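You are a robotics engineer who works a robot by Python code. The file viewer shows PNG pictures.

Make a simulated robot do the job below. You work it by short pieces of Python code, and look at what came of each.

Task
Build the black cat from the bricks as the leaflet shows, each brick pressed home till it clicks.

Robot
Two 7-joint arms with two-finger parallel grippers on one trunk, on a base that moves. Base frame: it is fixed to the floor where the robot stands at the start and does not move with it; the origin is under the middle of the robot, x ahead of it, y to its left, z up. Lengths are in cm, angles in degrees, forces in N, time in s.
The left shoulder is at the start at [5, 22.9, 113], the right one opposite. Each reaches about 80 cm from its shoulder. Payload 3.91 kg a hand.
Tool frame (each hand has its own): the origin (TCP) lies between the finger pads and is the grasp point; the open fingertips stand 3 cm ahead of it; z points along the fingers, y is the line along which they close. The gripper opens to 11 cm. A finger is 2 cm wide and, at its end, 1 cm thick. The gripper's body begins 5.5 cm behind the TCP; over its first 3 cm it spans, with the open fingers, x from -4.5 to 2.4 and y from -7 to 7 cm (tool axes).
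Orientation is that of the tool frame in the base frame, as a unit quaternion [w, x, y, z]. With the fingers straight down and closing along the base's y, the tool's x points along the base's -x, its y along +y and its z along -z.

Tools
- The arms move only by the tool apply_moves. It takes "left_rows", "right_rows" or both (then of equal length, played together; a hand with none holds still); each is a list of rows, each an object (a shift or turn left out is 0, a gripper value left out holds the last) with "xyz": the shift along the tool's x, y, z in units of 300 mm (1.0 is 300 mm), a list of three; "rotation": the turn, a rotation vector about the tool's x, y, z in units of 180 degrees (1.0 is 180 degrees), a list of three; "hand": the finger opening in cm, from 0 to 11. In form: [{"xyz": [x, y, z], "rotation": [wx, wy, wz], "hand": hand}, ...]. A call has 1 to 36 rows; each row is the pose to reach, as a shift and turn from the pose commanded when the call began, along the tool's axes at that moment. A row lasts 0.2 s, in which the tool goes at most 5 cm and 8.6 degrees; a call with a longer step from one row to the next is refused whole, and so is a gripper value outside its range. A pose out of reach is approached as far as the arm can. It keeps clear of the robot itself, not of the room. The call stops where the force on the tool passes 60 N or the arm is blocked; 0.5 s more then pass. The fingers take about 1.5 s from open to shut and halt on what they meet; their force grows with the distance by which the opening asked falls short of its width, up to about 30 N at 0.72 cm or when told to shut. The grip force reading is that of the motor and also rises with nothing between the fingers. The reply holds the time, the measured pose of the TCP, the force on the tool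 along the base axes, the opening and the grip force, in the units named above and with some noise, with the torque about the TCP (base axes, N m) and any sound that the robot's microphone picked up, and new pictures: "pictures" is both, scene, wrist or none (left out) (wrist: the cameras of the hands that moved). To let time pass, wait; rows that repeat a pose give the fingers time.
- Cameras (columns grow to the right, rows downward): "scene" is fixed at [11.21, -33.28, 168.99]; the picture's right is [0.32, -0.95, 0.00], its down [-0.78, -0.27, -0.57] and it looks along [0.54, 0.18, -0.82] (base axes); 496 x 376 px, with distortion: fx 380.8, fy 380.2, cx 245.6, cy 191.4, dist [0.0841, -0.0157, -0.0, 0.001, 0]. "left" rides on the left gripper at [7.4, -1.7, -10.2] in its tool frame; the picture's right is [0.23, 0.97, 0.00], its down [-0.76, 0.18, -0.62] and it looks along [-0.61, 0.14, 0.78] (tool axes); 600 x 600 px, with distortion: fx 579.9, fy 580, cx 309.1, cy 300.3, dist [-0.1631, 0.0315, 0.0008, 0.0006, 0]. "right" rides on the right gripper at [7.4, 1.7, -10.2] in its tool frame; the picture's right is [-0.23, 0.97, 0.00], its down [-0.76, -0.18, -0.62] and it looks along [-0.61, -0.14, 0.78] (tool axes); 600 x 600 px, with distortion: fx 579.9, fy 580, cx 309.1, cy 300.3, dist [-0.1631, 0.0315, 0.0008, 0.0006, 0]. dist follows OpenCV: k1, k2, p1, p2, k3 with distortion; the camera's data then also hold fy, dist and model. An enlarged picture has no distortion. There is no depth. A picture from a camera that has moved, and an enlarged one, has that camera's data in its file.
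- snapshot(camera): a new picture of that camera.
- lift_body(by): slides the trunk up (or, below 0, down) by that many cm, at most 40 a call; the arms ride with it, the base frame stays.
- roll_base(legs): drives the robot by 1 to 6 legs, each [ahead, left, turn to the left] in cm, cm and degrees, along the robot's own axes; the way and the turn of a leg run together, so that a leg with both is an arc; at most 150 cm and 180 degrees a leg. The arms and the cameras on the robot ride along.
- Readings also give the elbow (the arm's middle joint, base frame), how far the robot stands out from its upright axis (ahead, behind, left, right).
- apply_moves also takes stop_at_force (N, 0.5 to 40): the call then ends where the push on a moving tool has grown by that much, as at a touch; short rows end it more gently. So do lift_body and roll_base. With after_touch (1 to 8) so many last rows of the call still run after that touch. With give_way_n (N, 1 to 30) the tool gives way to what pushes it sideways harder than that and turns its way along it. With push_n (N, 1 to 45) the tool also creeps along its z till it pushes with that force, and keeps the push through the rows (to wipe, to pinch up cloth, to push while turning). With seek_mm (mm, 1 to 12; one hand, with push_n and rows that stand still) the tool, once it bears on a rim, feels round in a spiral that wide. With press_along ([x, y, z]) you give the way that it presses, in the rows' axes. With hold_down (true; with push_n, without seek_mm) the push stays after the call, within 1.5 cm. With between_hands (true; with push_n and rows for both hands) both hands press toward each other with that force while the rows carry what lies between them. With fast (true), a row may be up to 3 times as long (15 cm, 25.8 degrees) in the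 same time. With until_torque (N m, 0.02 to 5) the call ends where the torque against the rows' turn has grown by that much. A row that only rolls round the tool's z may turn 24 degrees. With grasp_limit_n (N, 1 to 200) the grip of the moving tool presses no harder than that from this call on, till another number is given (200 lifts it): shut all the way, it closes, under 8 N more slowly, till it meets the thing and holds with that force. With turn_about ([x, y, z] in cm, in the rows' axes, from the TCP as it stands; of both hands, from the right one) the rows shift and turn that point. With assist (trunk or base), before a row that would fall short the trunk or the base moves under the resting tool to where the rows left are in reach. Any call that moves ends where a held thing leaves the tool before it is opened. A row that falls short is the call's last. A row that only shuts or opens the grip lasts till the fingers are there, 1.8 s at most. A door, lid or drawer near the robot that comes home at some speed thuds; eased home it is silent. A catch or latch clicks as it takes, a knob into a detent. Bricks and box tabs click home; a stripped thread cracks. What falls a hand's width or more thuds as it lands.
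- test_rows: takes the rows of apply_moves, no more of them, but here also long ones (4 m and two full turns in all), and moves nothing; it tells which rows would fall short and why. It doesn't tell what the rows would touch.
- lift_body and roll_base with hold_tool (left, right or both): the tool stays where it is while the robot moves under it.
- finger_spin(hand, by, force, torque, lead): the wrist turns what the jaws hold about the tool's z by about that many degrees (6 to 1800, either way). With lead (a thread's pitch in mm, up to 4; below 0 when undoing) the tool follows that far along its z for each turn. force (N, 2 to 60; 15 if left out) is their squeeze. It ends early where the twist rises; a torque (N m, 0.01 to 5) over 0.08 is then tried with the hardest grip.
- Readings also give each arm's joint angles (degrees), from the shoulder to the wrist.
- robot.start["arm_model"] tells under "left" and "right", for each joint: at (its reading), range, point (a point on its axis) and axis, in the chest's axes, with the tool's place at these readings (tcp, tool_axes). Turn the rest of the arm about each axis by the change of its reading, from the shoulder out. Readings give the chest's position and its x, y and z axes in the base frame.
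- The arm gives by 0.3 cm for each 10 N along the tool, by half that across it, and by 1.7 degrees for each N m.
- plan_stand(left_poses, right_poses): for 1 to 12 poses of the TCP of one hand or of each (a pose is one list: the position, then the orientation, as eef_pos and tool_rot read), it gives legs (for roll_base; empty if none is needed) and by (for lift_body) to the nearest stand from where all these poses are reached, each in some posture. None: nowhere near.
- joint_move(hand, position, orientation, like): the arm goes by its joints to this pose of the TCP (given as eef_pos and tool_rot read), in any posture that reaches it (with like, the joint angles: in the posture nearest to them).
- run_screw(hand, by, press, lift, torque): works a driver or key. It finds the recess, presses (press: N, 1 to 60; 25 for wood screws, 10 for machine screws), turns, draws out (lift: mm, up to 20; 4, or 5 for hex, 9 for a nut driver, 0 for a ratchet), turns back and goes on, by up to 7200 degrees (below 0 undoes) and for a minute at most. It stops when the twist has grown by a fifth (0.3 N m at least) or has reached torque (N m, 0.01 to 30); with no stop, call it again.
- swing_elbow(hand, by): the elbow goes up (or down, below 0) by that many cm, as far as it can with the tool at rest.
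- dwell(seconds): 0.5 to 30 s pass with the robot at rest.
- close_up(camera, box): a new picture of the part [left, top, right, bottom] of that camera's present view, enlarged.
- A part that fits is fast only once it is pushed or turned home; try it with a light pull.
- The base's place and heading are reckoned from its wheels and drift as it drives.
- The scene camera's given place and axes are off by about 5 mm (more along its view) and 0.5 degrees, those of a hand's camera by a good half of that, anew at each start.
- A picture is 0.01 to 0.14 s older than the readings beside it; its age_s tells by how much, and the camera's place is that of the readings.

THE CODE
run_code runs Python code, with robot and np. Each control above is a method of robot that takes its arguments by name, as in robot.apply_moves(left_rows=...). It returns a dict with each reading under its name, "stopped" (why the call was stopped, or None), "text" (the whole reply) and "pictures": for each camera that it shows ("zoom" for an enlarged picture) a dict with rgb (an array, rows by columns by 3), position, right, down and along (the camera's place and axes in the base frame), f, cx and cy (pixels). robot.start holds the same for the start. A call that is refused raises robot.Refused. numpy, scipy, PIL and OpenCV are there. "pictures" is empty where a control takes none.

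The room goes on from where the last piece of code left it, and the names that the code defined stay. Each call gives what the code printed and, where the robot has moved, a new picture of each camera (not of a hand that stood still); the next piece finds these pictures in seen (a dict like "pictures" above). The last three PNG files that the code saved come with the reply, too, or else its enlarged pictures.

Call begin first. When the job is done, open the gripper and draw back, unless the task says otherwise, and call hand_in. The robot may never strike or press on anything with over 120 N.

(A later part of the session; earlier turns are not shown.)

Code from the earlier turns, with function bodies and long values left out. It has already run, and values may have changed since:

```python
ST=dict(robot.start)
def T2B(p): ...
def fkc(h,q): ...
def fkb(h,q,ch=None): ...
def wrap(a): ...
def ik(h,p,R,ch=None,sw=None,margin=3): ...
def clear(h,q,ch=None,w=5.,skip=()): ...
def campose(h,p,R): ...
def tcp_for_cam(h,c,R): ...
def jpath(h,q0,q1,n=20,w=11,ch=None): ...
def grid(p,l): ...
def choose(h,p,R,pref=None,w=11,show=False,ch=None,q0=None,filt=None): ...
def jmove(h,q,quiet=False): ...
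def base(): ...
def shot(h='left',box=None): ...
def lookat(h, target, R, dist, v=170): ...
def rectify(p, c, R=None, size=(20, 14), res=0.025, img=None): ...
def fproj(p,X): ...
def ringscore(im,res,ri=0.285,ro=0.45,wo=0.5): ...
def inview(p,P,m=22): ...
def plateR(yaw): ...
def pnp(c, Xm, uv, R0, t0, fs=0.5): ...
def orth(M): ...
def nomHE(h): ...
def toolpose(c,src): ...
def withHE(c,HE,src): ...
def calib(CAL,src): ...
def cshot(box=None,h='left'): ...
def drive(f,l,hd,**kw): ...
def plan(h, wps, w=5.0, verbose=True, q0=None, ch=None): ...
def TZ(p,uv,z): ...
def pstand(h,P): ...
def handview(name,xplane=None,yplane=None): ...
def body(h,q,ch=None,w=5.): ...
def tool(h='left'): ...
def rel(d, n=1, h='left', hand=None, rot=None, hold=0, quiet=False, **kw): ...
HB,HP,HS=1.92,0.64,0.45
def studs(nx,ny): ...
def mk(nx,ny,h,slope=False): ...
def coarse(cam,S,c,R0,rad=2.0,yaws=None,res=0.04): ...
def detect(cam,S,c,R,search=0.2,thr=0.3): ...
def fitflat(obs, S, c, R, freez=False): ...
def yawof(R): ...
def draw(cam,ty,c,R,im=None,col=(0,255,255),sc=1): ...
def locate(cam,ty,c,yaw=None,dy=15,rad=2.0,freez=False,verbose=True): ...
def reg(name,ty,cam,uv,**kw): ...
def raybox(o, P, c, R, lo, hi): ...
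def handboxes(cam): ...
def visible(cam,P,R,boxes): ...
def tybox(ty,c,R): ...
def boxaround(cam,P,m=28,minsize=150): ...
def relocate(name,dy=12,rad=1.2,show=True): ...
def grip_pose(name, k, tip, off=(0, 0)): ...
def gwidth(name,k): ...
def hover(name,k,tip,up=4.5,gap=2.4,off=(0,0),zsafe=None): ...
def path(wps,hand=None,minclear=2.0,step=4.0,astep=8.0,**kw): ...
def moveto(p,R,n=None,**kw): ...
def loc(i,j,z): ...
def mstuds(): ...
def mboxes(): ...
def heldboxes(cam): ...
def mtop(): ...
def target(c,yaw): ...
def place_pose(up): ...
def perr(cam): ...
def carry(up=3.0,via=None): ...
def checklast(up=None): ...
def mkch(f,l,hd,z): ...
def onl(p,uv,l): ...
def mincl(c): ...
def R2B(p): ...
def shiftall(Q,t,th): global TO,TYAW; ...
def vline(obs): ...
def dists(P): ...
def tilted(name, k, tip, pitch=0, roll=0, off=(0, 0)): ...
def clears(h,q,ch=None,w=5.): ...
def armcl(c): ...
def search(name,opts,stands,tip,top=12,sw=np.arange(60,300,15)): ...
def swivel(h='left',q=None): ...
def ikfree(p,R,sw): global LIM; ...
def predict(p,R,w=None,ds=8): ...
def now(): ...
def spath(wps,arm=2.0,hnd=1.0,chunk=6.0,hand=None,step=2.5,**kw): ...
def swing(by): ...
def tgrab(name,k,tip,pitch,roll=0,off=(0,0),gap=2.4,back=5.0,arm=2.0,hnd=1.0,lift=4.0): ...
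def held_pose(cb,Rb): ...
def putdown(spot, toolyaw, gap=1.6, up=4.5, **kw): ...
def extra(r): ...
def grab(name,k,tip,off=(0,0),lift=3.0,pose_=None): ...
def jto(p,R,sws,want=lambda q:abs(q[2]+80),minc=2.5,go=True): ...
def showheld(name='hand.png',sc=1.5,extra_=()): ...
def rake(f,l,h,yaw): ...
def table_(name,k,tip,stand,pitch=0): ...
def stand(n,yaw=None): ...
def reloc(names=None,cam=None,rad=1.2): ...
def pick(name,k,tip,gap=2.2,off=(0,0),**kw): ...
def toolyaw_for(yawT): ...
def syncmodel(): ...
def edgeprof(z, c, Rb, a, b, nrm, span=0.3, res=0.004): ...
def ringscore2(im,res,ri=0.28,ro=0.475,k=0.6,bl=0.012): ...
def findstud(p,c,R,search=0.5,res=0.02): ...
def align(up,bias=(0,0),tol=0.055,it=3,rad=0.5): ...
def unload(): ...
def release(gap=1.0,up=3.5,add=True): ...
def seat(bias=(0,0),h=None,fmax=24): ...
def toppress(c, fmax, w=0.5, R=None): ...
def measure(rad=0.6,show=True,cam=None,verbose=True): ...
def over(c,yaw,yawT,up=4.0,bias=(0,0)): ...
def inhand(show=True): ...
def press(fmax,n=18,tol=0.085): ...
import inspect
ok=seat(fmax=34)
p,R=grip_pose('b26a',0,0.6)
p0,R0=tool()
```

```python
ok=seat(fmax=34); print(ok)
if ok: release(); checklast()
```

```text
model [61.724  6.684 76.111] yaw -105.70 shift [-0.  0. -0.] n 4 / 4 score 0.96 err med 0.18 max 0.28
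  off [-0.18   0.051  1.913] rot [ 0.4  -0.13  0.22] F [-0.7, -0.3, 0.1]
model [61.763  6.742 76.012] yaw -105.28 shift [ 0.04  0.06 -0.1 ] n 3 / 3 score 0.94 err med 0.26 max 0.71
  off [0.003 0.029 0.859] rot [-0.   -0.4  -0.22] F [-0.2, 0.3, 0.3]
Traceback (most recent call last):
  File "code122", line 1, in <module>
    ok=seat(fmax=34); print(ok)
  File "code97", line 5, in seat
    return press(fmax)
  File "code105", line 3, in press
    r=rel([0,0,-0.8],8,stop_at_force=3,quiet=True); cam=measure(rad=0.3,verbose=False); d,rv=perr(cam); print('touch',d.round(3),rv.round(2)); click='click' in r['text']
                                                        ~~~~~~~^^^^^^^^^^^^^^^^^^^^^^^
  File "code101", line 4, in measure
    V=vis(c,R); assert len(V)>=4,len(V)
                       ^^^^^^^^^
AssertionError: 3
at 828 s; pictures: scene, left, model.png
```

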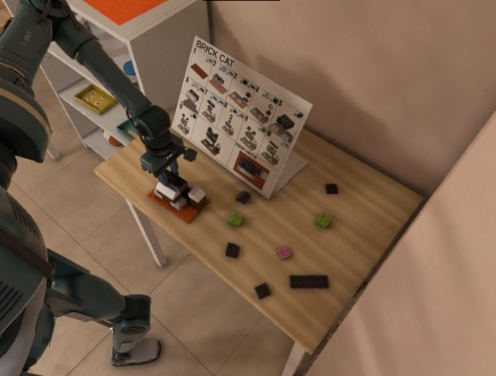

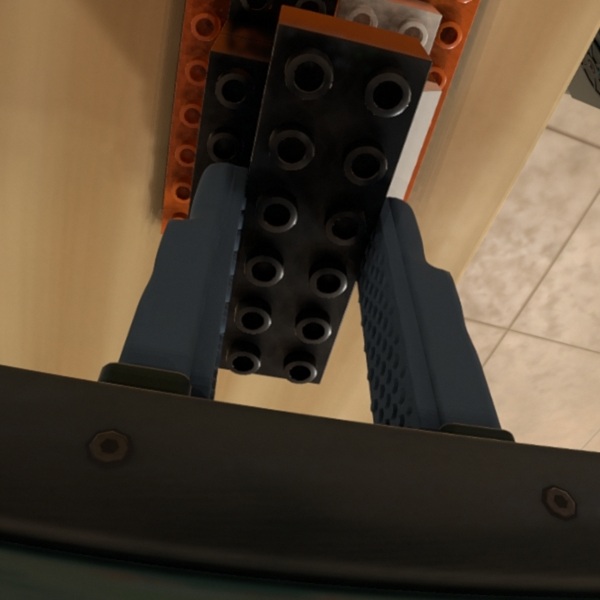

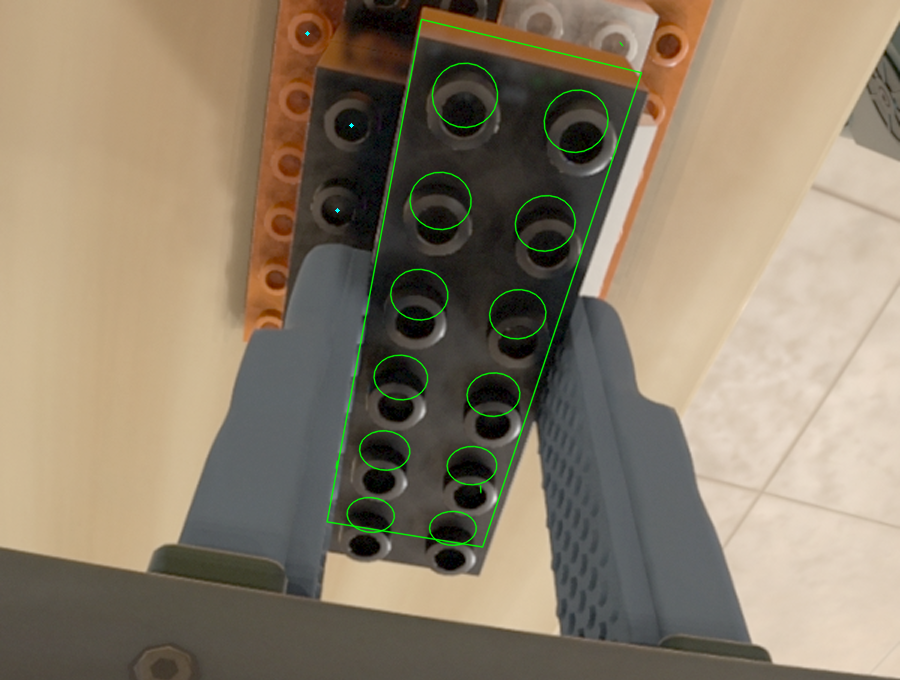

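```python
src=inspect.getsource(visible).replace('def visible(cam,P,R,boxes):','def visible(cam,P,R,boxes,m=.36):').replace('([.36,0,0],[-.36,0,0],[0,.36,0],[0,-.36,0])','([m,0,0],[-m,0,0],[0,m,0],[0,-m,0])')
MSRC=inspect.getsource(measure)
exec(src)
MSRC2=MSRC.replace("    def vis(c,R): return S[visible(cam,c+S@R.T,R,handboxes(cam)+heldboxes(cam)+mboxes())]",
"""    def vis(c,R):
        for m in (.36,.27,.2):
            V=S[visible(cam,c+S@R.T,R,handboxes(cam)+heldboxes(cam)+mboxes(),m)]
            if len(V)>=6: break
        return V""")
assert MSRC2!=MSRC
exec(MSRC2)
cam=measure(rad=0.3); print(perr(cam)); now()
```

```text
model [61.75   6.723 76.03 ] yaw -105.55 shift [-0.01 -0.02  0.02] n 8 / 8 score 0.92 err med 0.29 max 0.67
(array([0.088, 0.064, 0.457]), array([ 0.009, -0.389,  0.04 ]))
T [ 9.03 55.2  87.16] sw 112 q [21.1, 90.7, -60.5, 125.4, -115.1, 58.2, 3.1] {} F [0.1, 0.3, 0.7]
at 828 s; pictures: model.png
```

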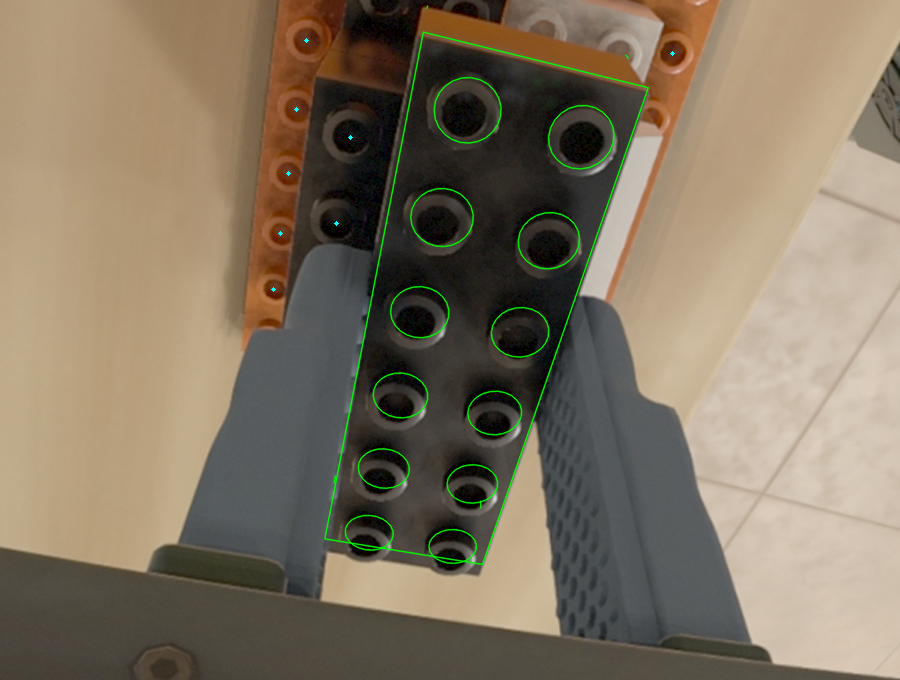

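```python
rel([0,0,0.35],2,quiet=True); align(0.72,tol=0.045,it=2); ok=press(34); print(ok)
if ok: release(); checklast()
```

```text
off [0.067 0.054 0.787] rot [-0.   -0.42  0.04] F [0.3, -0.4, -0.4]
  off [ 0.001 -0.011  0.793] rot [-0.26 -0.03  0.02] F [-0.6, -0.6, -0.1]
touch [ 0.024 -0.015  0.364] [-0.23  0.04  0.13]
  >> heard: click
[(86.99, 5.4), (86.96, 10.6), (86.94, 12.2), (86.92, 18.4), (86.9, 20.2), (86.89, 25.4), (86.67, 22.3), (86.68, 24.3)] F [0.5, 3.0, 24.3] CLICK
Traceback (most recent call last):
  File "code124", line 1, in <module>
    rel([0,0,0.35],2,quiet=True); align(0.72,tol=0.045,it=2); ok=press(34); print(ok)
                                                                 ~~~~~^^^^
  File "code105", line 14, in press
    cam=measure(rad=0.3,verbose=False); print('now',*perr(cam)); return click
AssertionError: 3
at 836 s; pictures: scene, left, model.png
```

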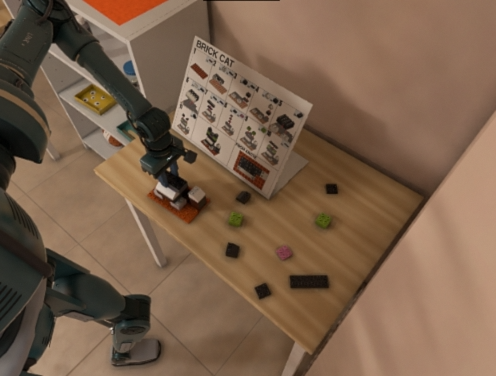

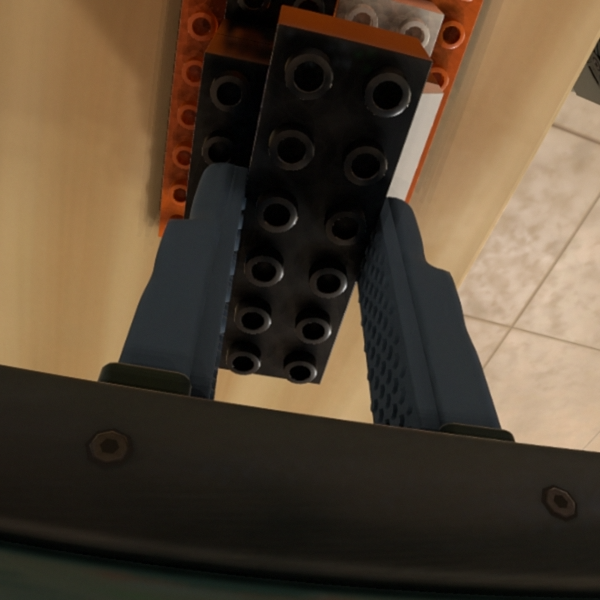

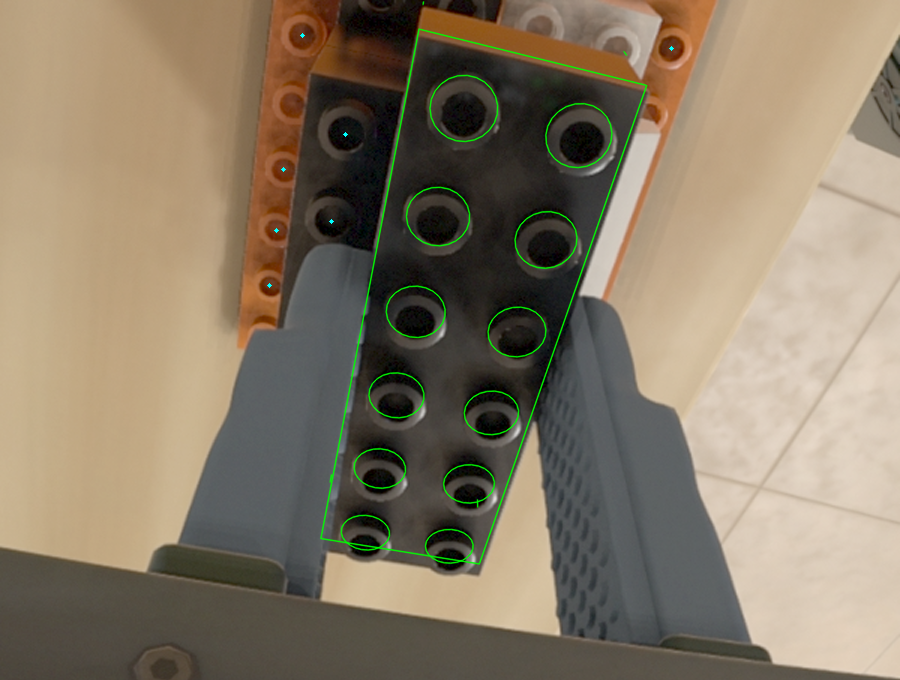

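```python
release(up=5); checklast(); now()
```

```text
model [61.679  6.659 76.046] yaw -105.73 shift [-0.05 -0.11  0.03] n 7 / 7 score 1.00 err med 0.14 max 0.24
last piece off [ 0.01  -0.027  0.038] yaw -0.18 n 12 err 0.15
T [ 8.9  55.25 91.7 ] sw 112 q [23.6, 96.4, -57.0, 130.5, -108.7, 61.4, 1.5] {} F [-0.4, 0.0, -0.2]
at 839 s; pictures: scene, left, check.png
```

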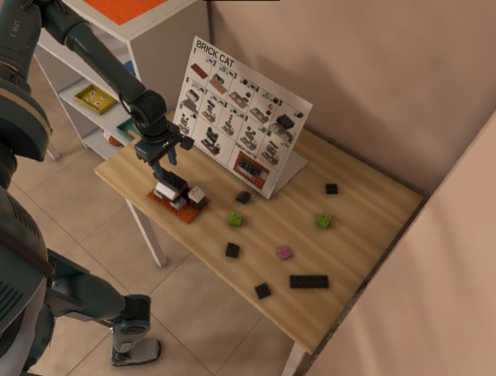

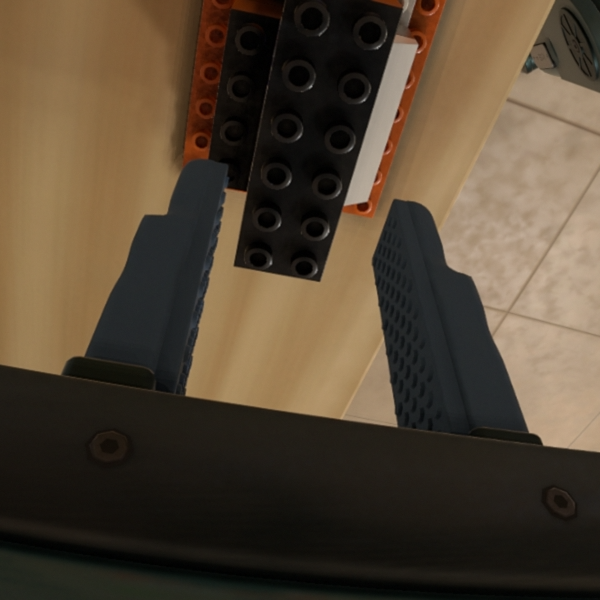

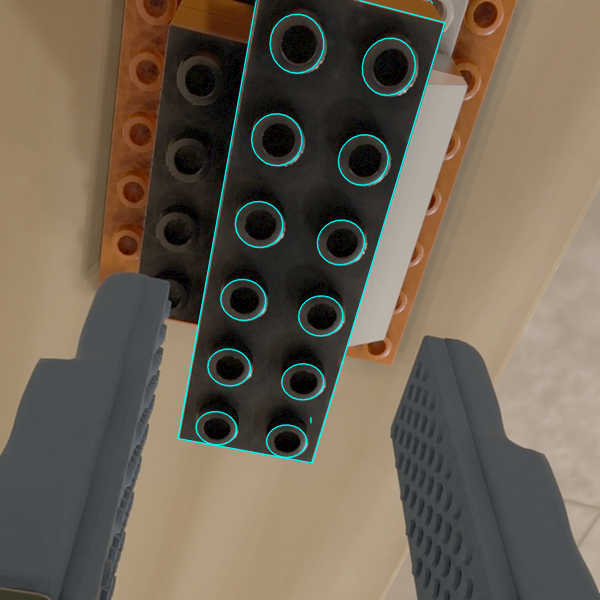

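```python
print({k:v for k,v in ST.items() if 'chest' in k or 'trunk' in k or 'lift' in k})
p0,R0=tool()
for z in (95,99,101):
    print(z,[(a,q.round().tolist()) for a,q in ik('left',np.r_[p0[:2],z],R0,sw=[100,110],margin=3)])
for k in (0,1):
    p,R=grip_pose('pink',k,0.2)
    print(k,[(a,q.round().tolist()) for a,q in ik('left',p,R,sw=[40,60,80],margin=3)])
```

```text
{'trunk travel left (down, up)': [-45.5, 4.8], 'chest position': [16.37, 16.85, 123.57], 'chest axes': [[0.4003, -0.9164, -0.0001], [0.9164, 0.4003, -0.0001], [0.0001, 0.0, 1.0]]}
95 [(np.int64(100), [90.0, 99.0, -112.0, 133.0, -106.0, 74.0, -3.0]), (np.int64(110), [32.0, 100.0, -59.0, 133.0, -103.0, 65.0, -1.0])]
99 [(np.int64(100), [69.0, 101.0, -84.0, 135.0, -98.0, 77.0, -4.0]), (np.int64(110), [30.0, 105.0, -51.0, 135.0, -95.0, 67.0, -3.0])]
101 [(np.int64(100), [61.0, 102.0, -73.0, 136.0, -94.0, 78.0, -4.0]), (np.int64(110), [30.0, 107.0, -47.0, 136.0, -91.0, 69.0, -4.0])]
0 [(np.int64(40), [46.0, 11.0, -41.0, 48.0, 35.0, -83.0, 51.0]), (np.int64(40), [46.0, 11.0, -41.0, 48.0, -145.0, 83.0, -129.0]), (np.int64(60), [52.0, 16.0, -61.0, 48.0, 53.0, -77.0, 56.0]), (np.int64(60), [52.0, 16.0, -61.0, 48.0, -127.0, 77.0, -124.0]), (np.int64(80), [60.0, 19.0, -82.0, 48.0, 70.0, -70.0, 61.0]), (np.int64(80), [60.0, 19.0, -82.0, 48.0, -110.0, 70.0, -119.0])]
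1 [(np.int64(40), [46.0, 11.0, -41.0, 48.0, 35.0, -83.0, 141.0]), (np.int64(40), [46.0, 11.0, -41.0, 48.0, -145.0, 83.0, -39.0]), (np.int64(60), [52.0, 16.0, -61.0, 48.0, 53.0, -77.0, 146.0]), (np.int64(60), [52.0, 16.0, -61.0, 48.0, -127.0, 77.0, -34.0]), (np.int64(80), [60.0, 19.0, -82.0, 48.0, 70.0, -70.0, 151.0]), (np.int64(80), [60.0, 19.0, -82.0, 48.0, -110.0, 70.0, -29.0])]
at 839 s; pictures: none, as the robot has not moved
```

```python
pick('pink',1,0.2)
```

```text
tool yawT 75
T [15.66 18.82 83.96] sw 63 q [56.7, 18.9, -63.7, 54.8, -123.4, 82.7, -29.5] {} F [-0.6, 0.6, 0.3]
pink T [15.84 20.04 76.  ] yawT -15.3 moved [0.02 0.2  0.  ] n 4 / 4 score 1.20 err max 0.06
z 79.19 F [-0.6, -0.5, -0.7] M [0.01, -0.01, 0.03] w 3.07 g 29.8 None
expected [-0.053  0.058  3.19 ] yaw -89.93
z 82.64 F [1.2, -1.3, -0.3] M [0.0, 0.01, -0.02] w 3.07 g 30.2 None
in hand [-0.012 -0.004  3.238] yaw -89.96 n 4 score 1.01 err 0.36 6dof tilt [1.311 0.255] c [-0.074 -0.001  3.3  ] e 0.04
at 849 s; pictures: scene, left, loc.png, hand.png
```

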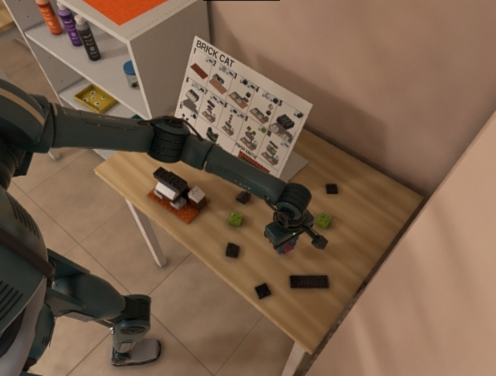

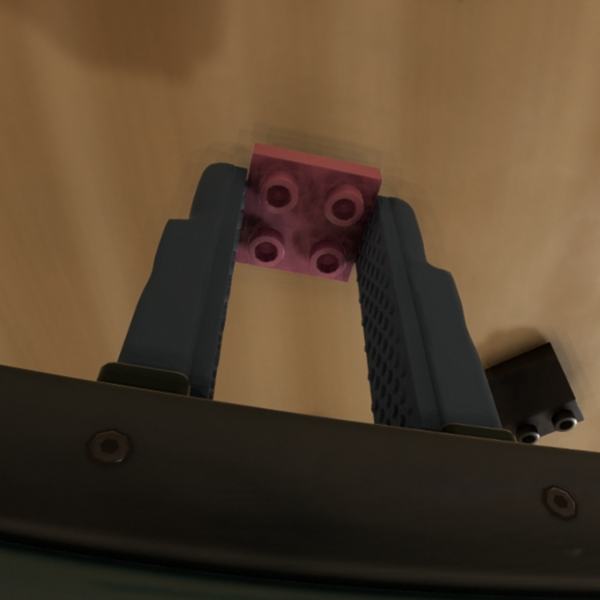

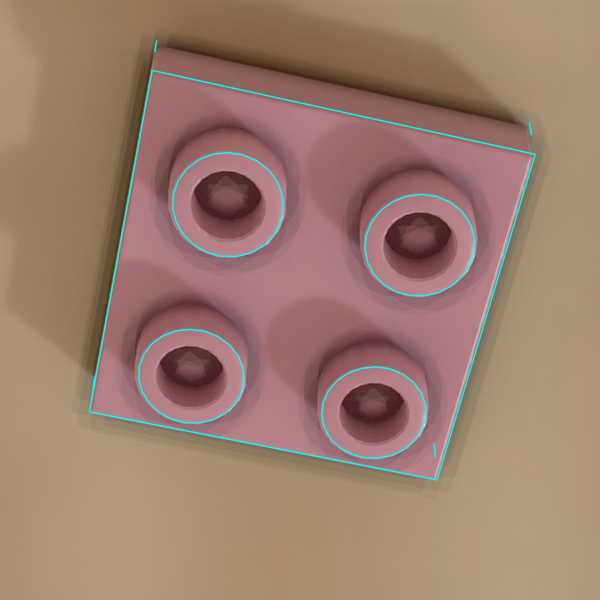

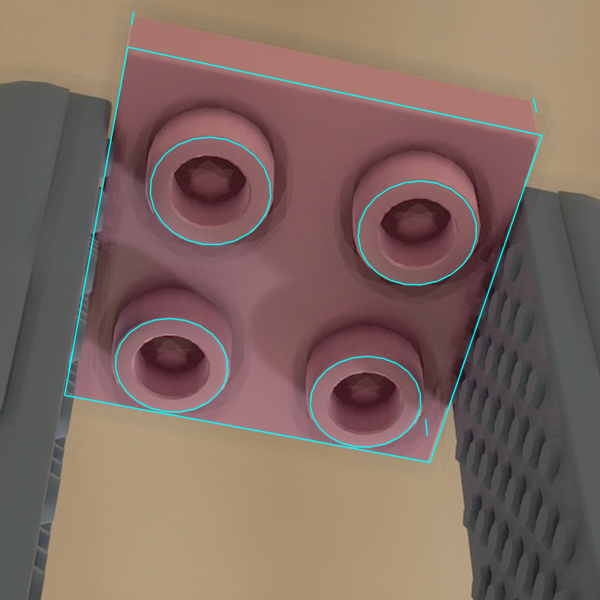

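```python
over(loc(3.5,2.5,2*HP+4*HB),0,95,up=2.2); now()
```

```text
T [ 9.09 55.11 90.42] sw 112 q [21.2, 94.5, -56.1, 128.7, -110.1, 60.7, 1.6] {} F [-0.8, 0.3, 0.1]
model [61.63   6.762 76.056] yaw -105.89 shift [-0.05  0.1   0.01] n 9 / 9 score 1.06 err med 0.24 max 0.78
(array([0.161, 0.21 , 2.194]), array([-0.003,  0.108,  0.028]))
T [ 9.09 55.11 90.42] sw 112 q [21.2, 94.5, -56.1, 128.7, -110.1, 60.7, 1.6] {} F [-0.8, 0.3, 0.1]
at 853 s; pictures: scene, left, model.png
```

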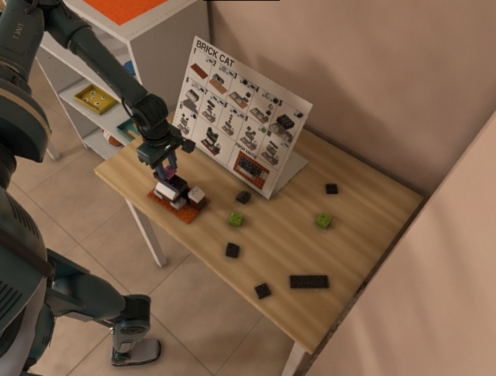

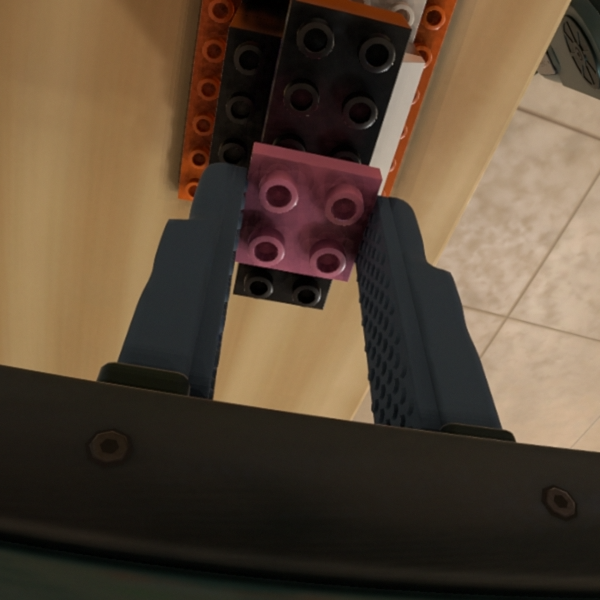

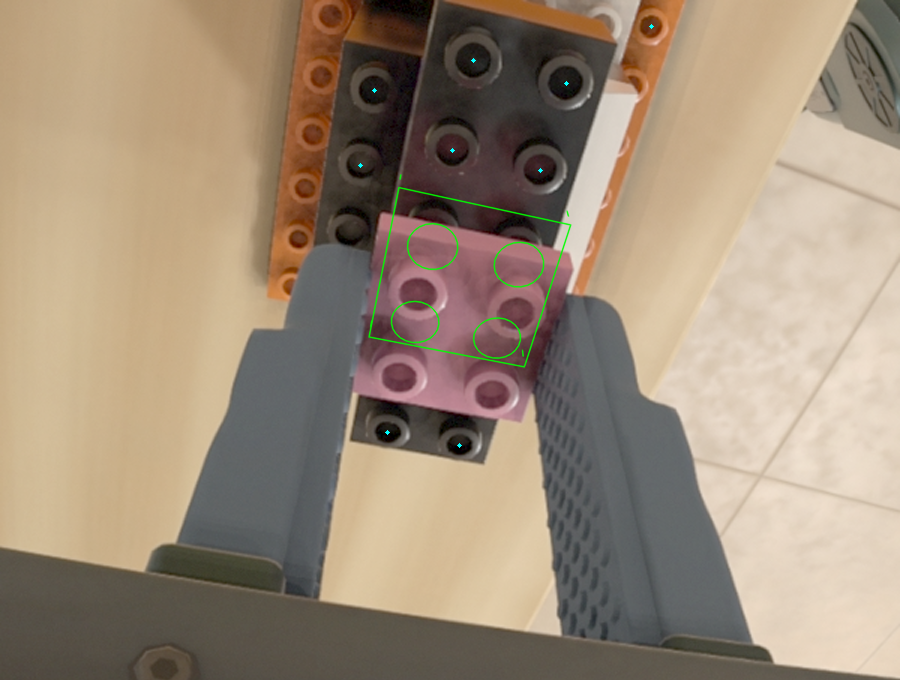

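```python
ok=seat(fmax=22); print(ok)
if ok: release(); checklast()
```

```text
off [0.163 0.21  2.189] rot [-0.    0.11 -0.03] F [-0.8, 0.3, 0.1]
  off [0.003 0.012 0.768] rot [ 0.02  0.11 -0.08] F [-0.4, -0.3, -0.1]
touch [-0.014  0.049  0.366] [ 0.    0.16 -0.01]
  >> heard: click
[(88.56, 3.4), (88.53, 7.6), (88.4, 10.8), (88.16, 8.3), (88.17, 10.9)] F [-0.6, 1.7, 10.9] CLICK
now [-0.059 -0.018 -0.072] [ 0.09   0.193 -0.082]
True
model [61.609  6.697 76.032] yaw -105.92 shift [-0.1   0.06 -0.04] n 11 / 11 score 1.13 err med 0.20 max 0.93
last piece off [-0.006 -0.008  0.01 ] yaw 0.16 n 4 err 0.06
at 861 s; pictures: scene, left, model.png, check.png
```

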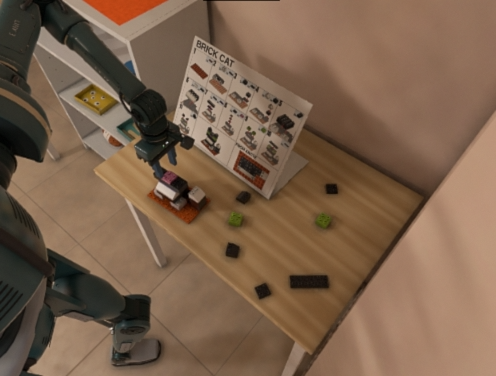

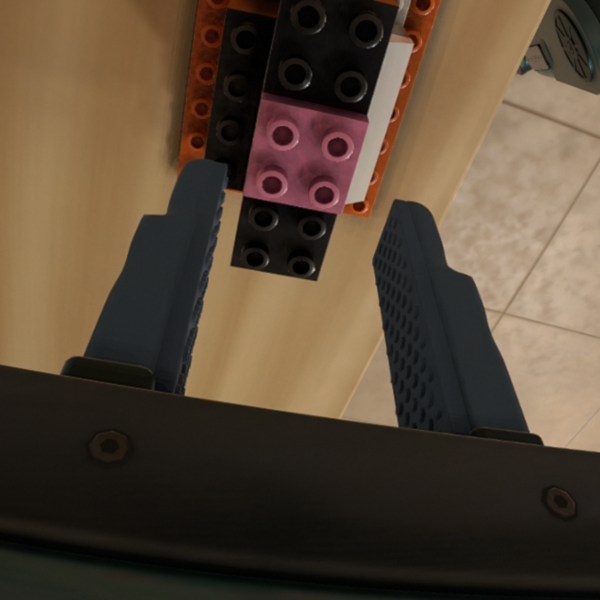

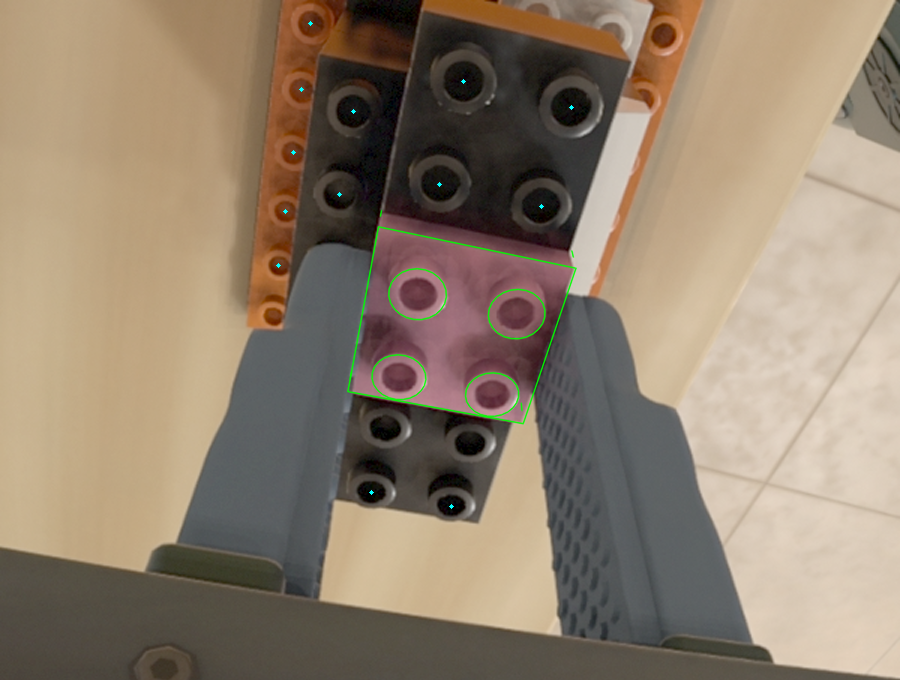

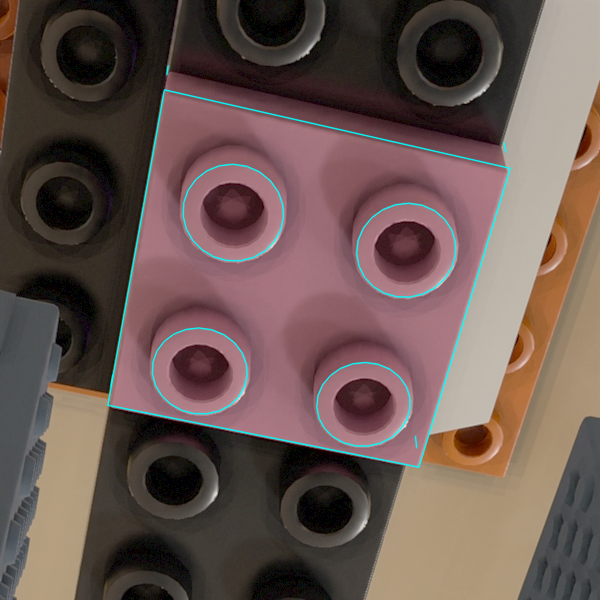

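```python
pick('p22b',0,0.2)
over(loc(3.5,2.5,3*HP+4*HB),0,95,up=2.2); now()
```

```text
tool yawT 65
T [ 3.42 16.62 83.4 ] sw 60 q [51.9, 15.2, -68.3, 71.4, -127.6, 86.5, -20.2] {} F [-1.4, 0.0, -0.6]
p22b T [ 4.2  17.64 76.  ] yawT 65.0 moved [ 0.2 -0.   0. ] n 4 / 4 score 1.24 err max 0.07
z 79.36 F [-0.3, -0.7, 0.8] M [0.0, 0.03, -0.02] w 3.06 g 30.1 None
expected [0.032 0.074 3.362] yaw 0.29
z 82.81 F [0.0, 0.5, 0.2] M [-0.03, -0.05, -0.01] w 3.06 g 30.5 None
in hand [-0.032 -0.013  3.392] yaw 0.06 n 4 score 1.02 err 0.21 6dof tilt [ 0.237 -0.007] c [-0.066 -0.004  3.429] e 0.05
T [ 8.68 54.99 91.11] sw 112 q [19.8, 95.3, -53.7, 130.1, -109.3, 61.4, 2.2] {} F [-1.1, -0.2, 0.3]
model [61.694  6.678 76.1  ] yaw -105.90 shift [ 0.08 -0.02  0.07] n 13 / 13 score 1.04 err med 0.31 max 0.80
(array([ 0.177, -0.232,  2.073]), array([ 0.192, -0.267, -0.028]))
T [ 8.68 54.99 91.11] sw 112 q [19.8, 95.3, -53.7, 130.1, -109.3, 61.4, 2.2] {} F [-1.1, -0.2, 0.3]
at 877 s; pictures: scene, left, loc.png, hand.png, model.png
```

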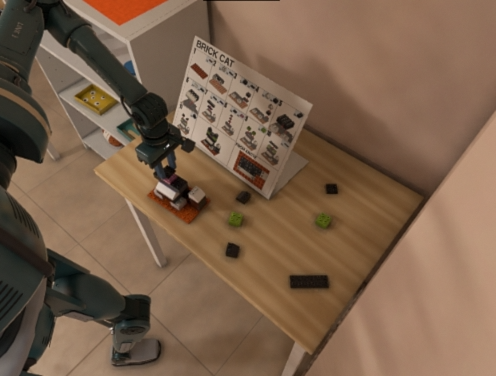

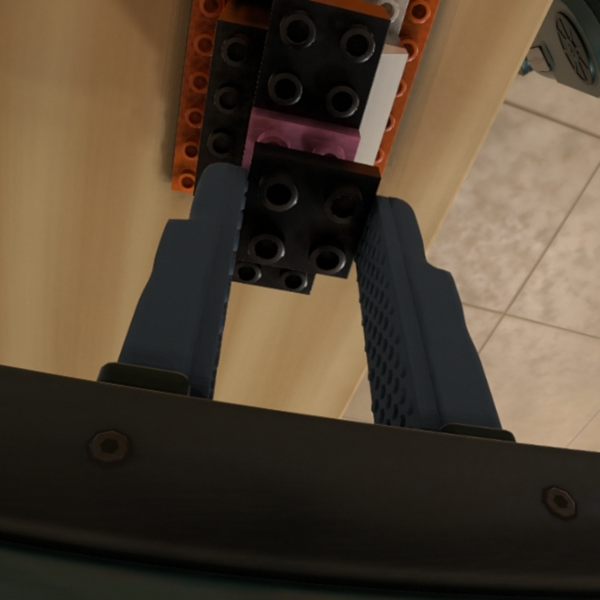

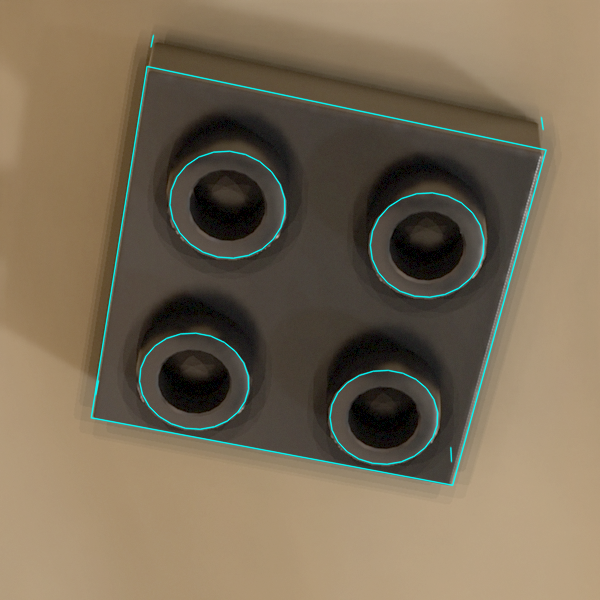

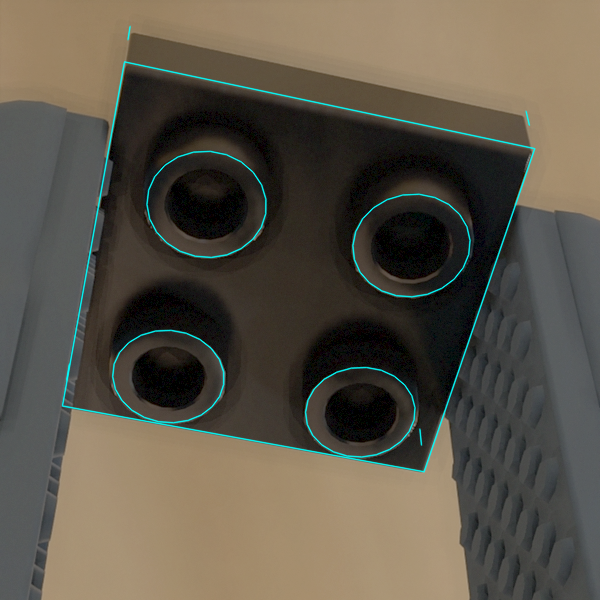

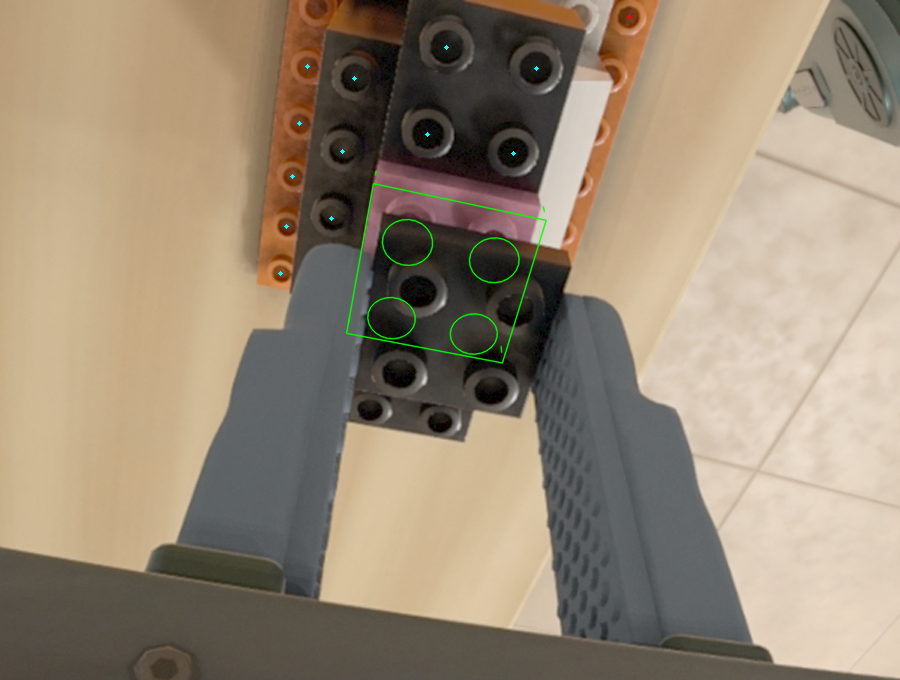

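```python
ok=seat(fmax=20); print(ok)
if ok: release(); checklast()
```

```text
off [ 0.173 -0.24   2.059] rot [ 0.19 -0.27  0.13] F [-1.1, -0.2, 0.3]
  off [-0.044 -0.005  0.807] rot [ 0.17 -0.11 -0.06] F [0.3, -0.5, 0.3]
touch [-0.037 -0.007  0.258] [ 0.11 -0.22 -0.04]
  >> heard: click
[(89.31, 2.5), (89.28, 7.6), (89.08, 8.6), (88.91, 10.2), (88.92, 12.4)] F [-1.2, 0.9, 12.4] CLICK
now [-0.035 -0.007 -0.043] [ 0.124 -0.219 -0.021]
True
model [61.784  6.6   76.013] yaw -105.92 shift [ 0.07 -0.02 -0.03] n 13 / 13 score 1.09 err med 0.48 max 0.65
last piece off [-0.006 -0.014 -0.011] yaw 0.04 n 4 err 0.04
at 885 s; pictures: scene, left, model.png, check.png
```

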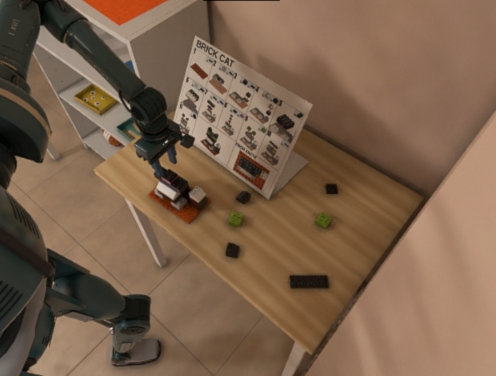

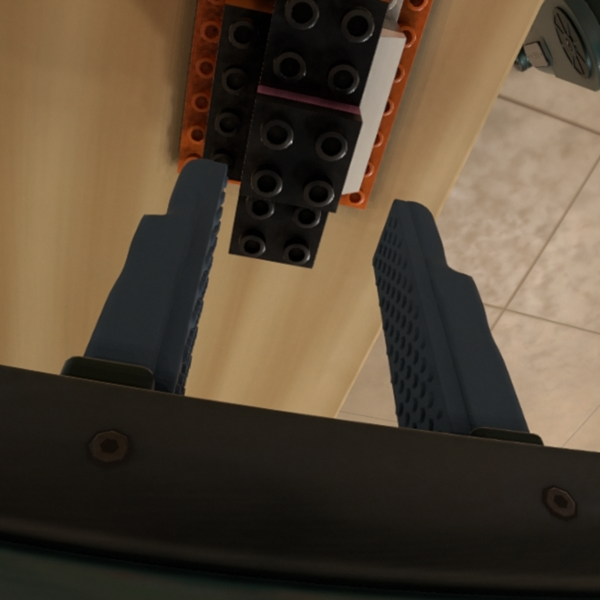

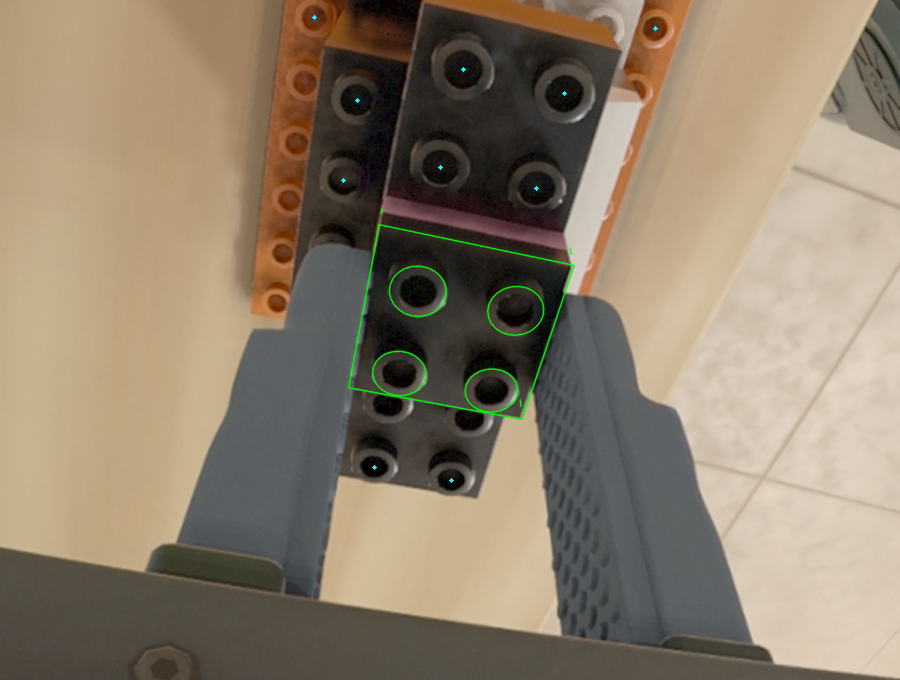

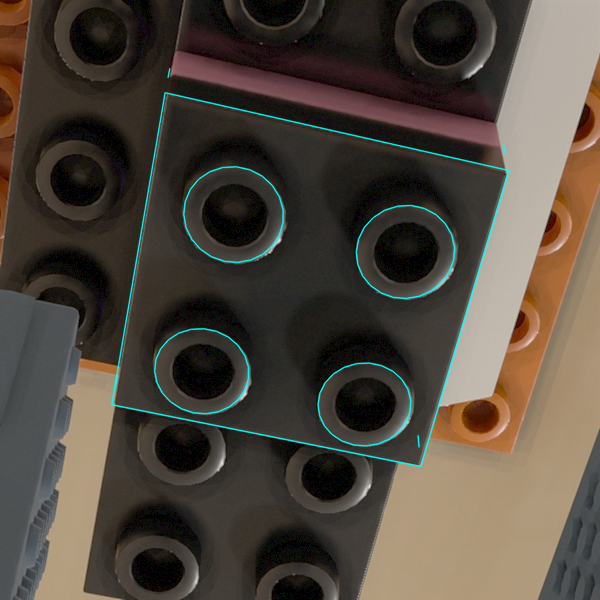

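```python
stand('R',41); reloc(); now()
p,R=grip_pose('p22a',0,0.2); print(predict(p,R,5.4), predict(p+[0,0,4.5]+R@[1.0,0,0],R,5.4))
print([(a,q.round().tolist()) for a,q in ik('left',p,R,sw=[80,90,100],margin=3)])
```

```text
T [ 6.4  51.59 95.56] sw 101 q [21.8, 92.0, -44.5, 136.6, -105.6, 73.1, -46.5] {} F [0.1, -0.3, 0.0]
base [-24.601  20.246 -45.103] None
greenA [ 0.31 -0.08] 0.1 => drift [ 0.31 -0.08] turn 0.11
T [18.04 25.23 95.61] sw 101 q [21.8, 92.1, -44.5, 136.6, -105.4, 73.1, -46.4] {} F [0.2, -0.4, -0.2]
{'leaf:arm': 3.2} {'leaf:arm': 4.9}
[(np.int64(80), [34.0, 54.0, -47.0, 63.0, 66.0, -72.0, 88.0]), (np.int64(80), [34.0, 54.0, -47.0, 63.0, -114.0, 72.0, -92.0]), (np.int64(90), [42.0, 57.0, -62.0, 63.0, 74.0, -67.0, 90.0]), (np.int64(90), [42.0, 57.0, -62.0, 63.0, -106.0, 67.0, -90.0]), (np.int64(100), [51.0, 59.0, -79.0, 63.0, 82.0, -61.0, 91.0]), (np.int64(100), [51.0, 59.0, -79.0, 63.0, -98.0, 61.0, -89.0])]
at 891 s; pictures: scene, right, left
```

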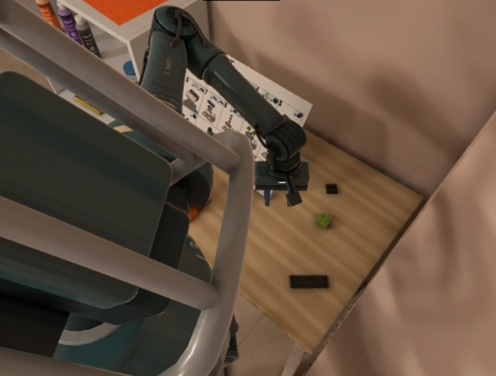

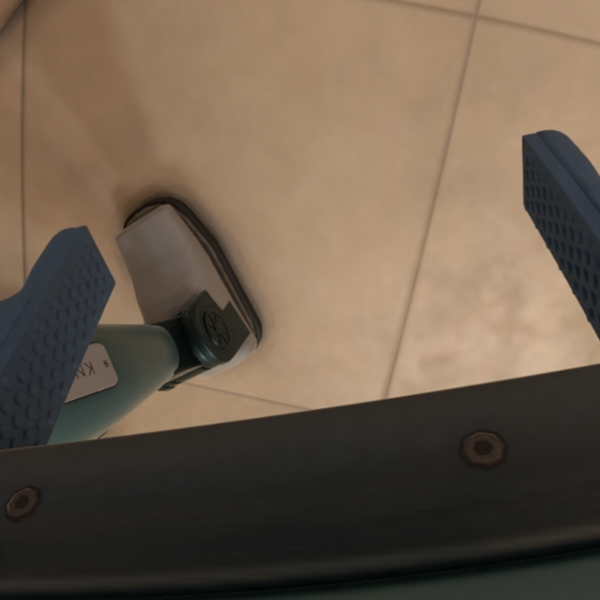

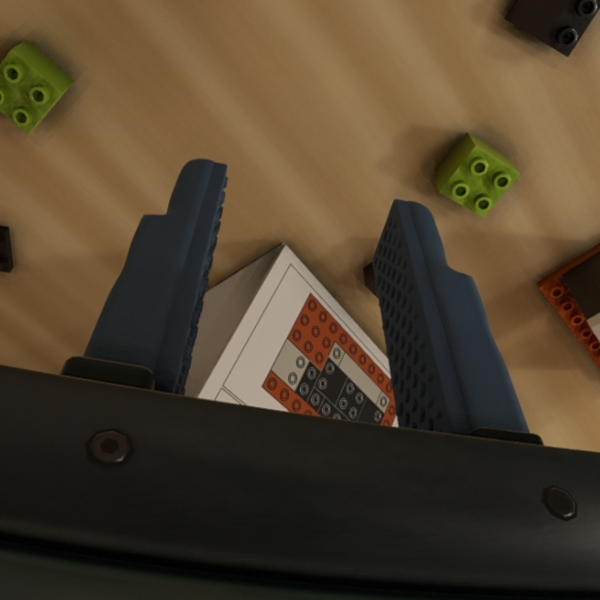

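```python
pick('p22a',0,0.15)
```

```text
tool yawT 41
T [40.4  21.84 83.76] sw 79 q [34.2, 58.4, -44.3, 72.6, -113.7, 77.6, -87.5] {'leaf:arm': 4.7} F [1.1, 0.1, 0.1]
p22a T [40.89 22.38 76.  ] yawT 41.3 moved [-0.23  0.05  0.  ] n 4 / 4 score 1.20 err max 0.21
z 79.21 F [0.5, 0.5, 0.1] M [0.0, 0.0, -0.01] w 3.08 g 29.3 None
expected [0.056 0.015 3.209] yaw -0.19
z 82.84 F [0.3, -0.9, -0.3] M [0.03, -0.01, -0.01] w 3.08 g 30.3 None
in hand [ 0.051 -0.014  3.234] yaw -0.32 n 4 score 1.04 err 0.23 6dof tilt [0.452 0.098] c [ 0.009 -0.009  3.277] e 0.03
at 900 s; pictures: scene, left, loc.png, hand.png
```

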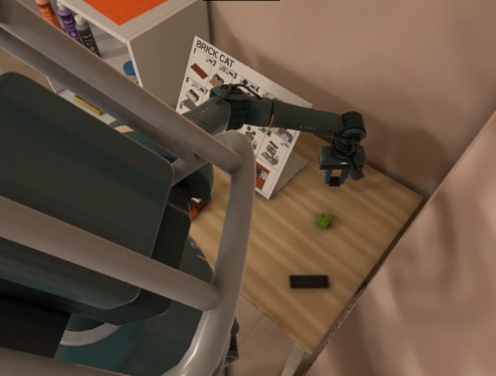

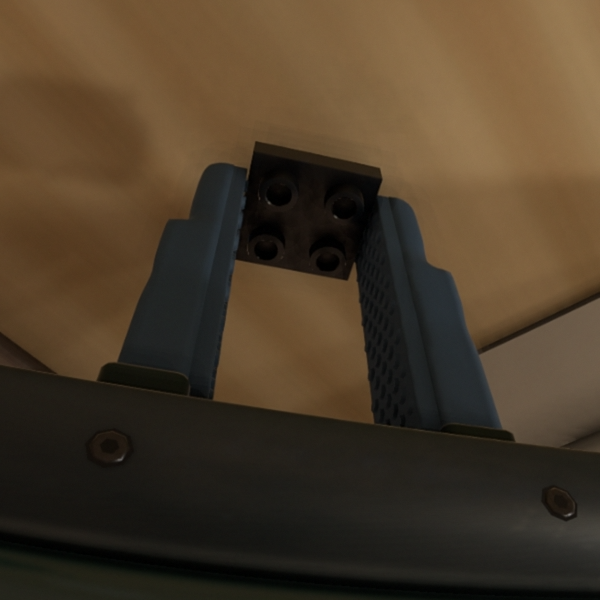

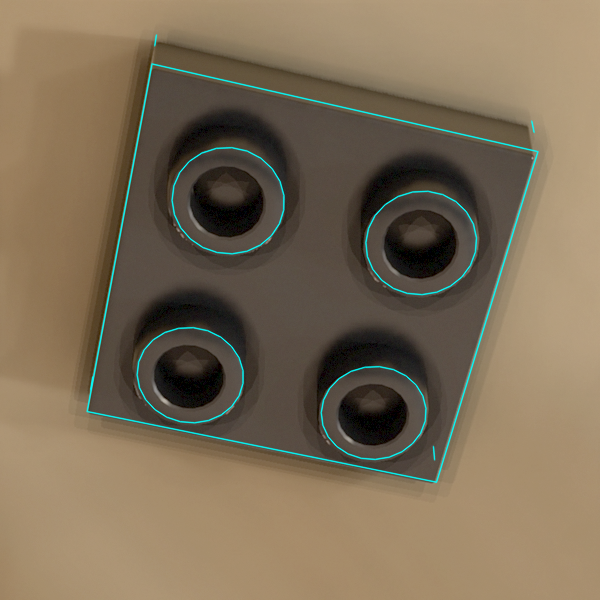

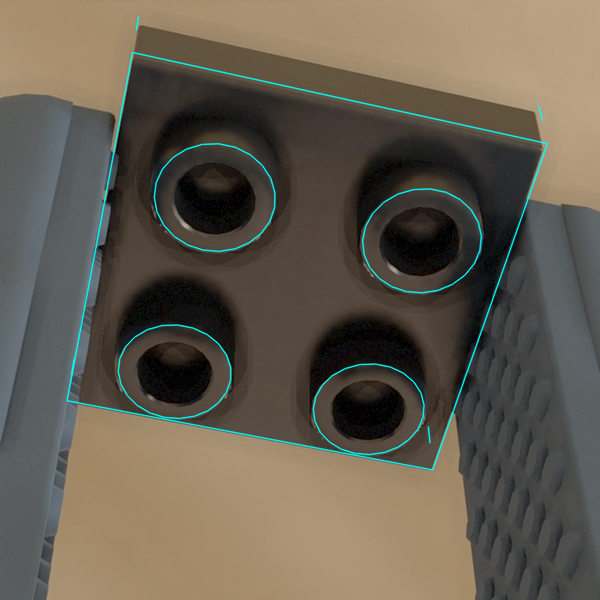

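```python
p0,R0=tool(); spath([(np.r_[p0[:2],88],R0),(T2B([22,22,95]),R0)],chunk=12,step=4)
stand('B',94.7); syncmodel(); over(loc(3.5,2.5,4*HP+4*HB),0,95,up=2.2); now()
```

```text
T [22.24 21.97 95.  ] sw 90 q [25.5, 80.8, -41.6, 126.3, -106.7, 82.5, -50.5] {} F [-1.1, -0.7, -0.3]
T [17.97 25.21 95.76] sw 101 q [20.1, 92.1, -42.6, 136.8, -105.5, 73.6, 8.2] {} F [-0.1, 0.3, 0.1]
base [-36.003  47.674 -44.918] None
model [61.684  6.984 75.981] yaw -105.79 shift [-0.38  0.46 -0.03] n 9 / 9 score 1.12 err med 0.17 max 0.43
T [ 9.01 55.27 95.66] sw 111 q [18.7, 100.8, -45.8, 135.2, -102.2, 64.3, 2.7] {} F [0.1, 0.5, 0.1]
model [61.666  6.939 76.102] yaw -105.53 shift [-0.02 -0.05  0.12] n 12 / 12 score 1.08 err med 0.22 max 0.70
model [61.724  6.863 76.108] yaw -105.64 shift [ 0.06 -0.08  0.01] n 11 / 11 score 1.06 err med 0.39 max 0.71
(array([-0.057,  0.003,  2.102]), array([ 0.151, -0.085,  0.236]))
T [ 9.07 55.21 91.65] sw 111 q [15.3, 95.2, -48.5, 131.8, -109.8, 62.6, 5.0] {} F [-0.2, 0.5, 0.5]
at 914 s; pictures: scene, right, left, model.png
```

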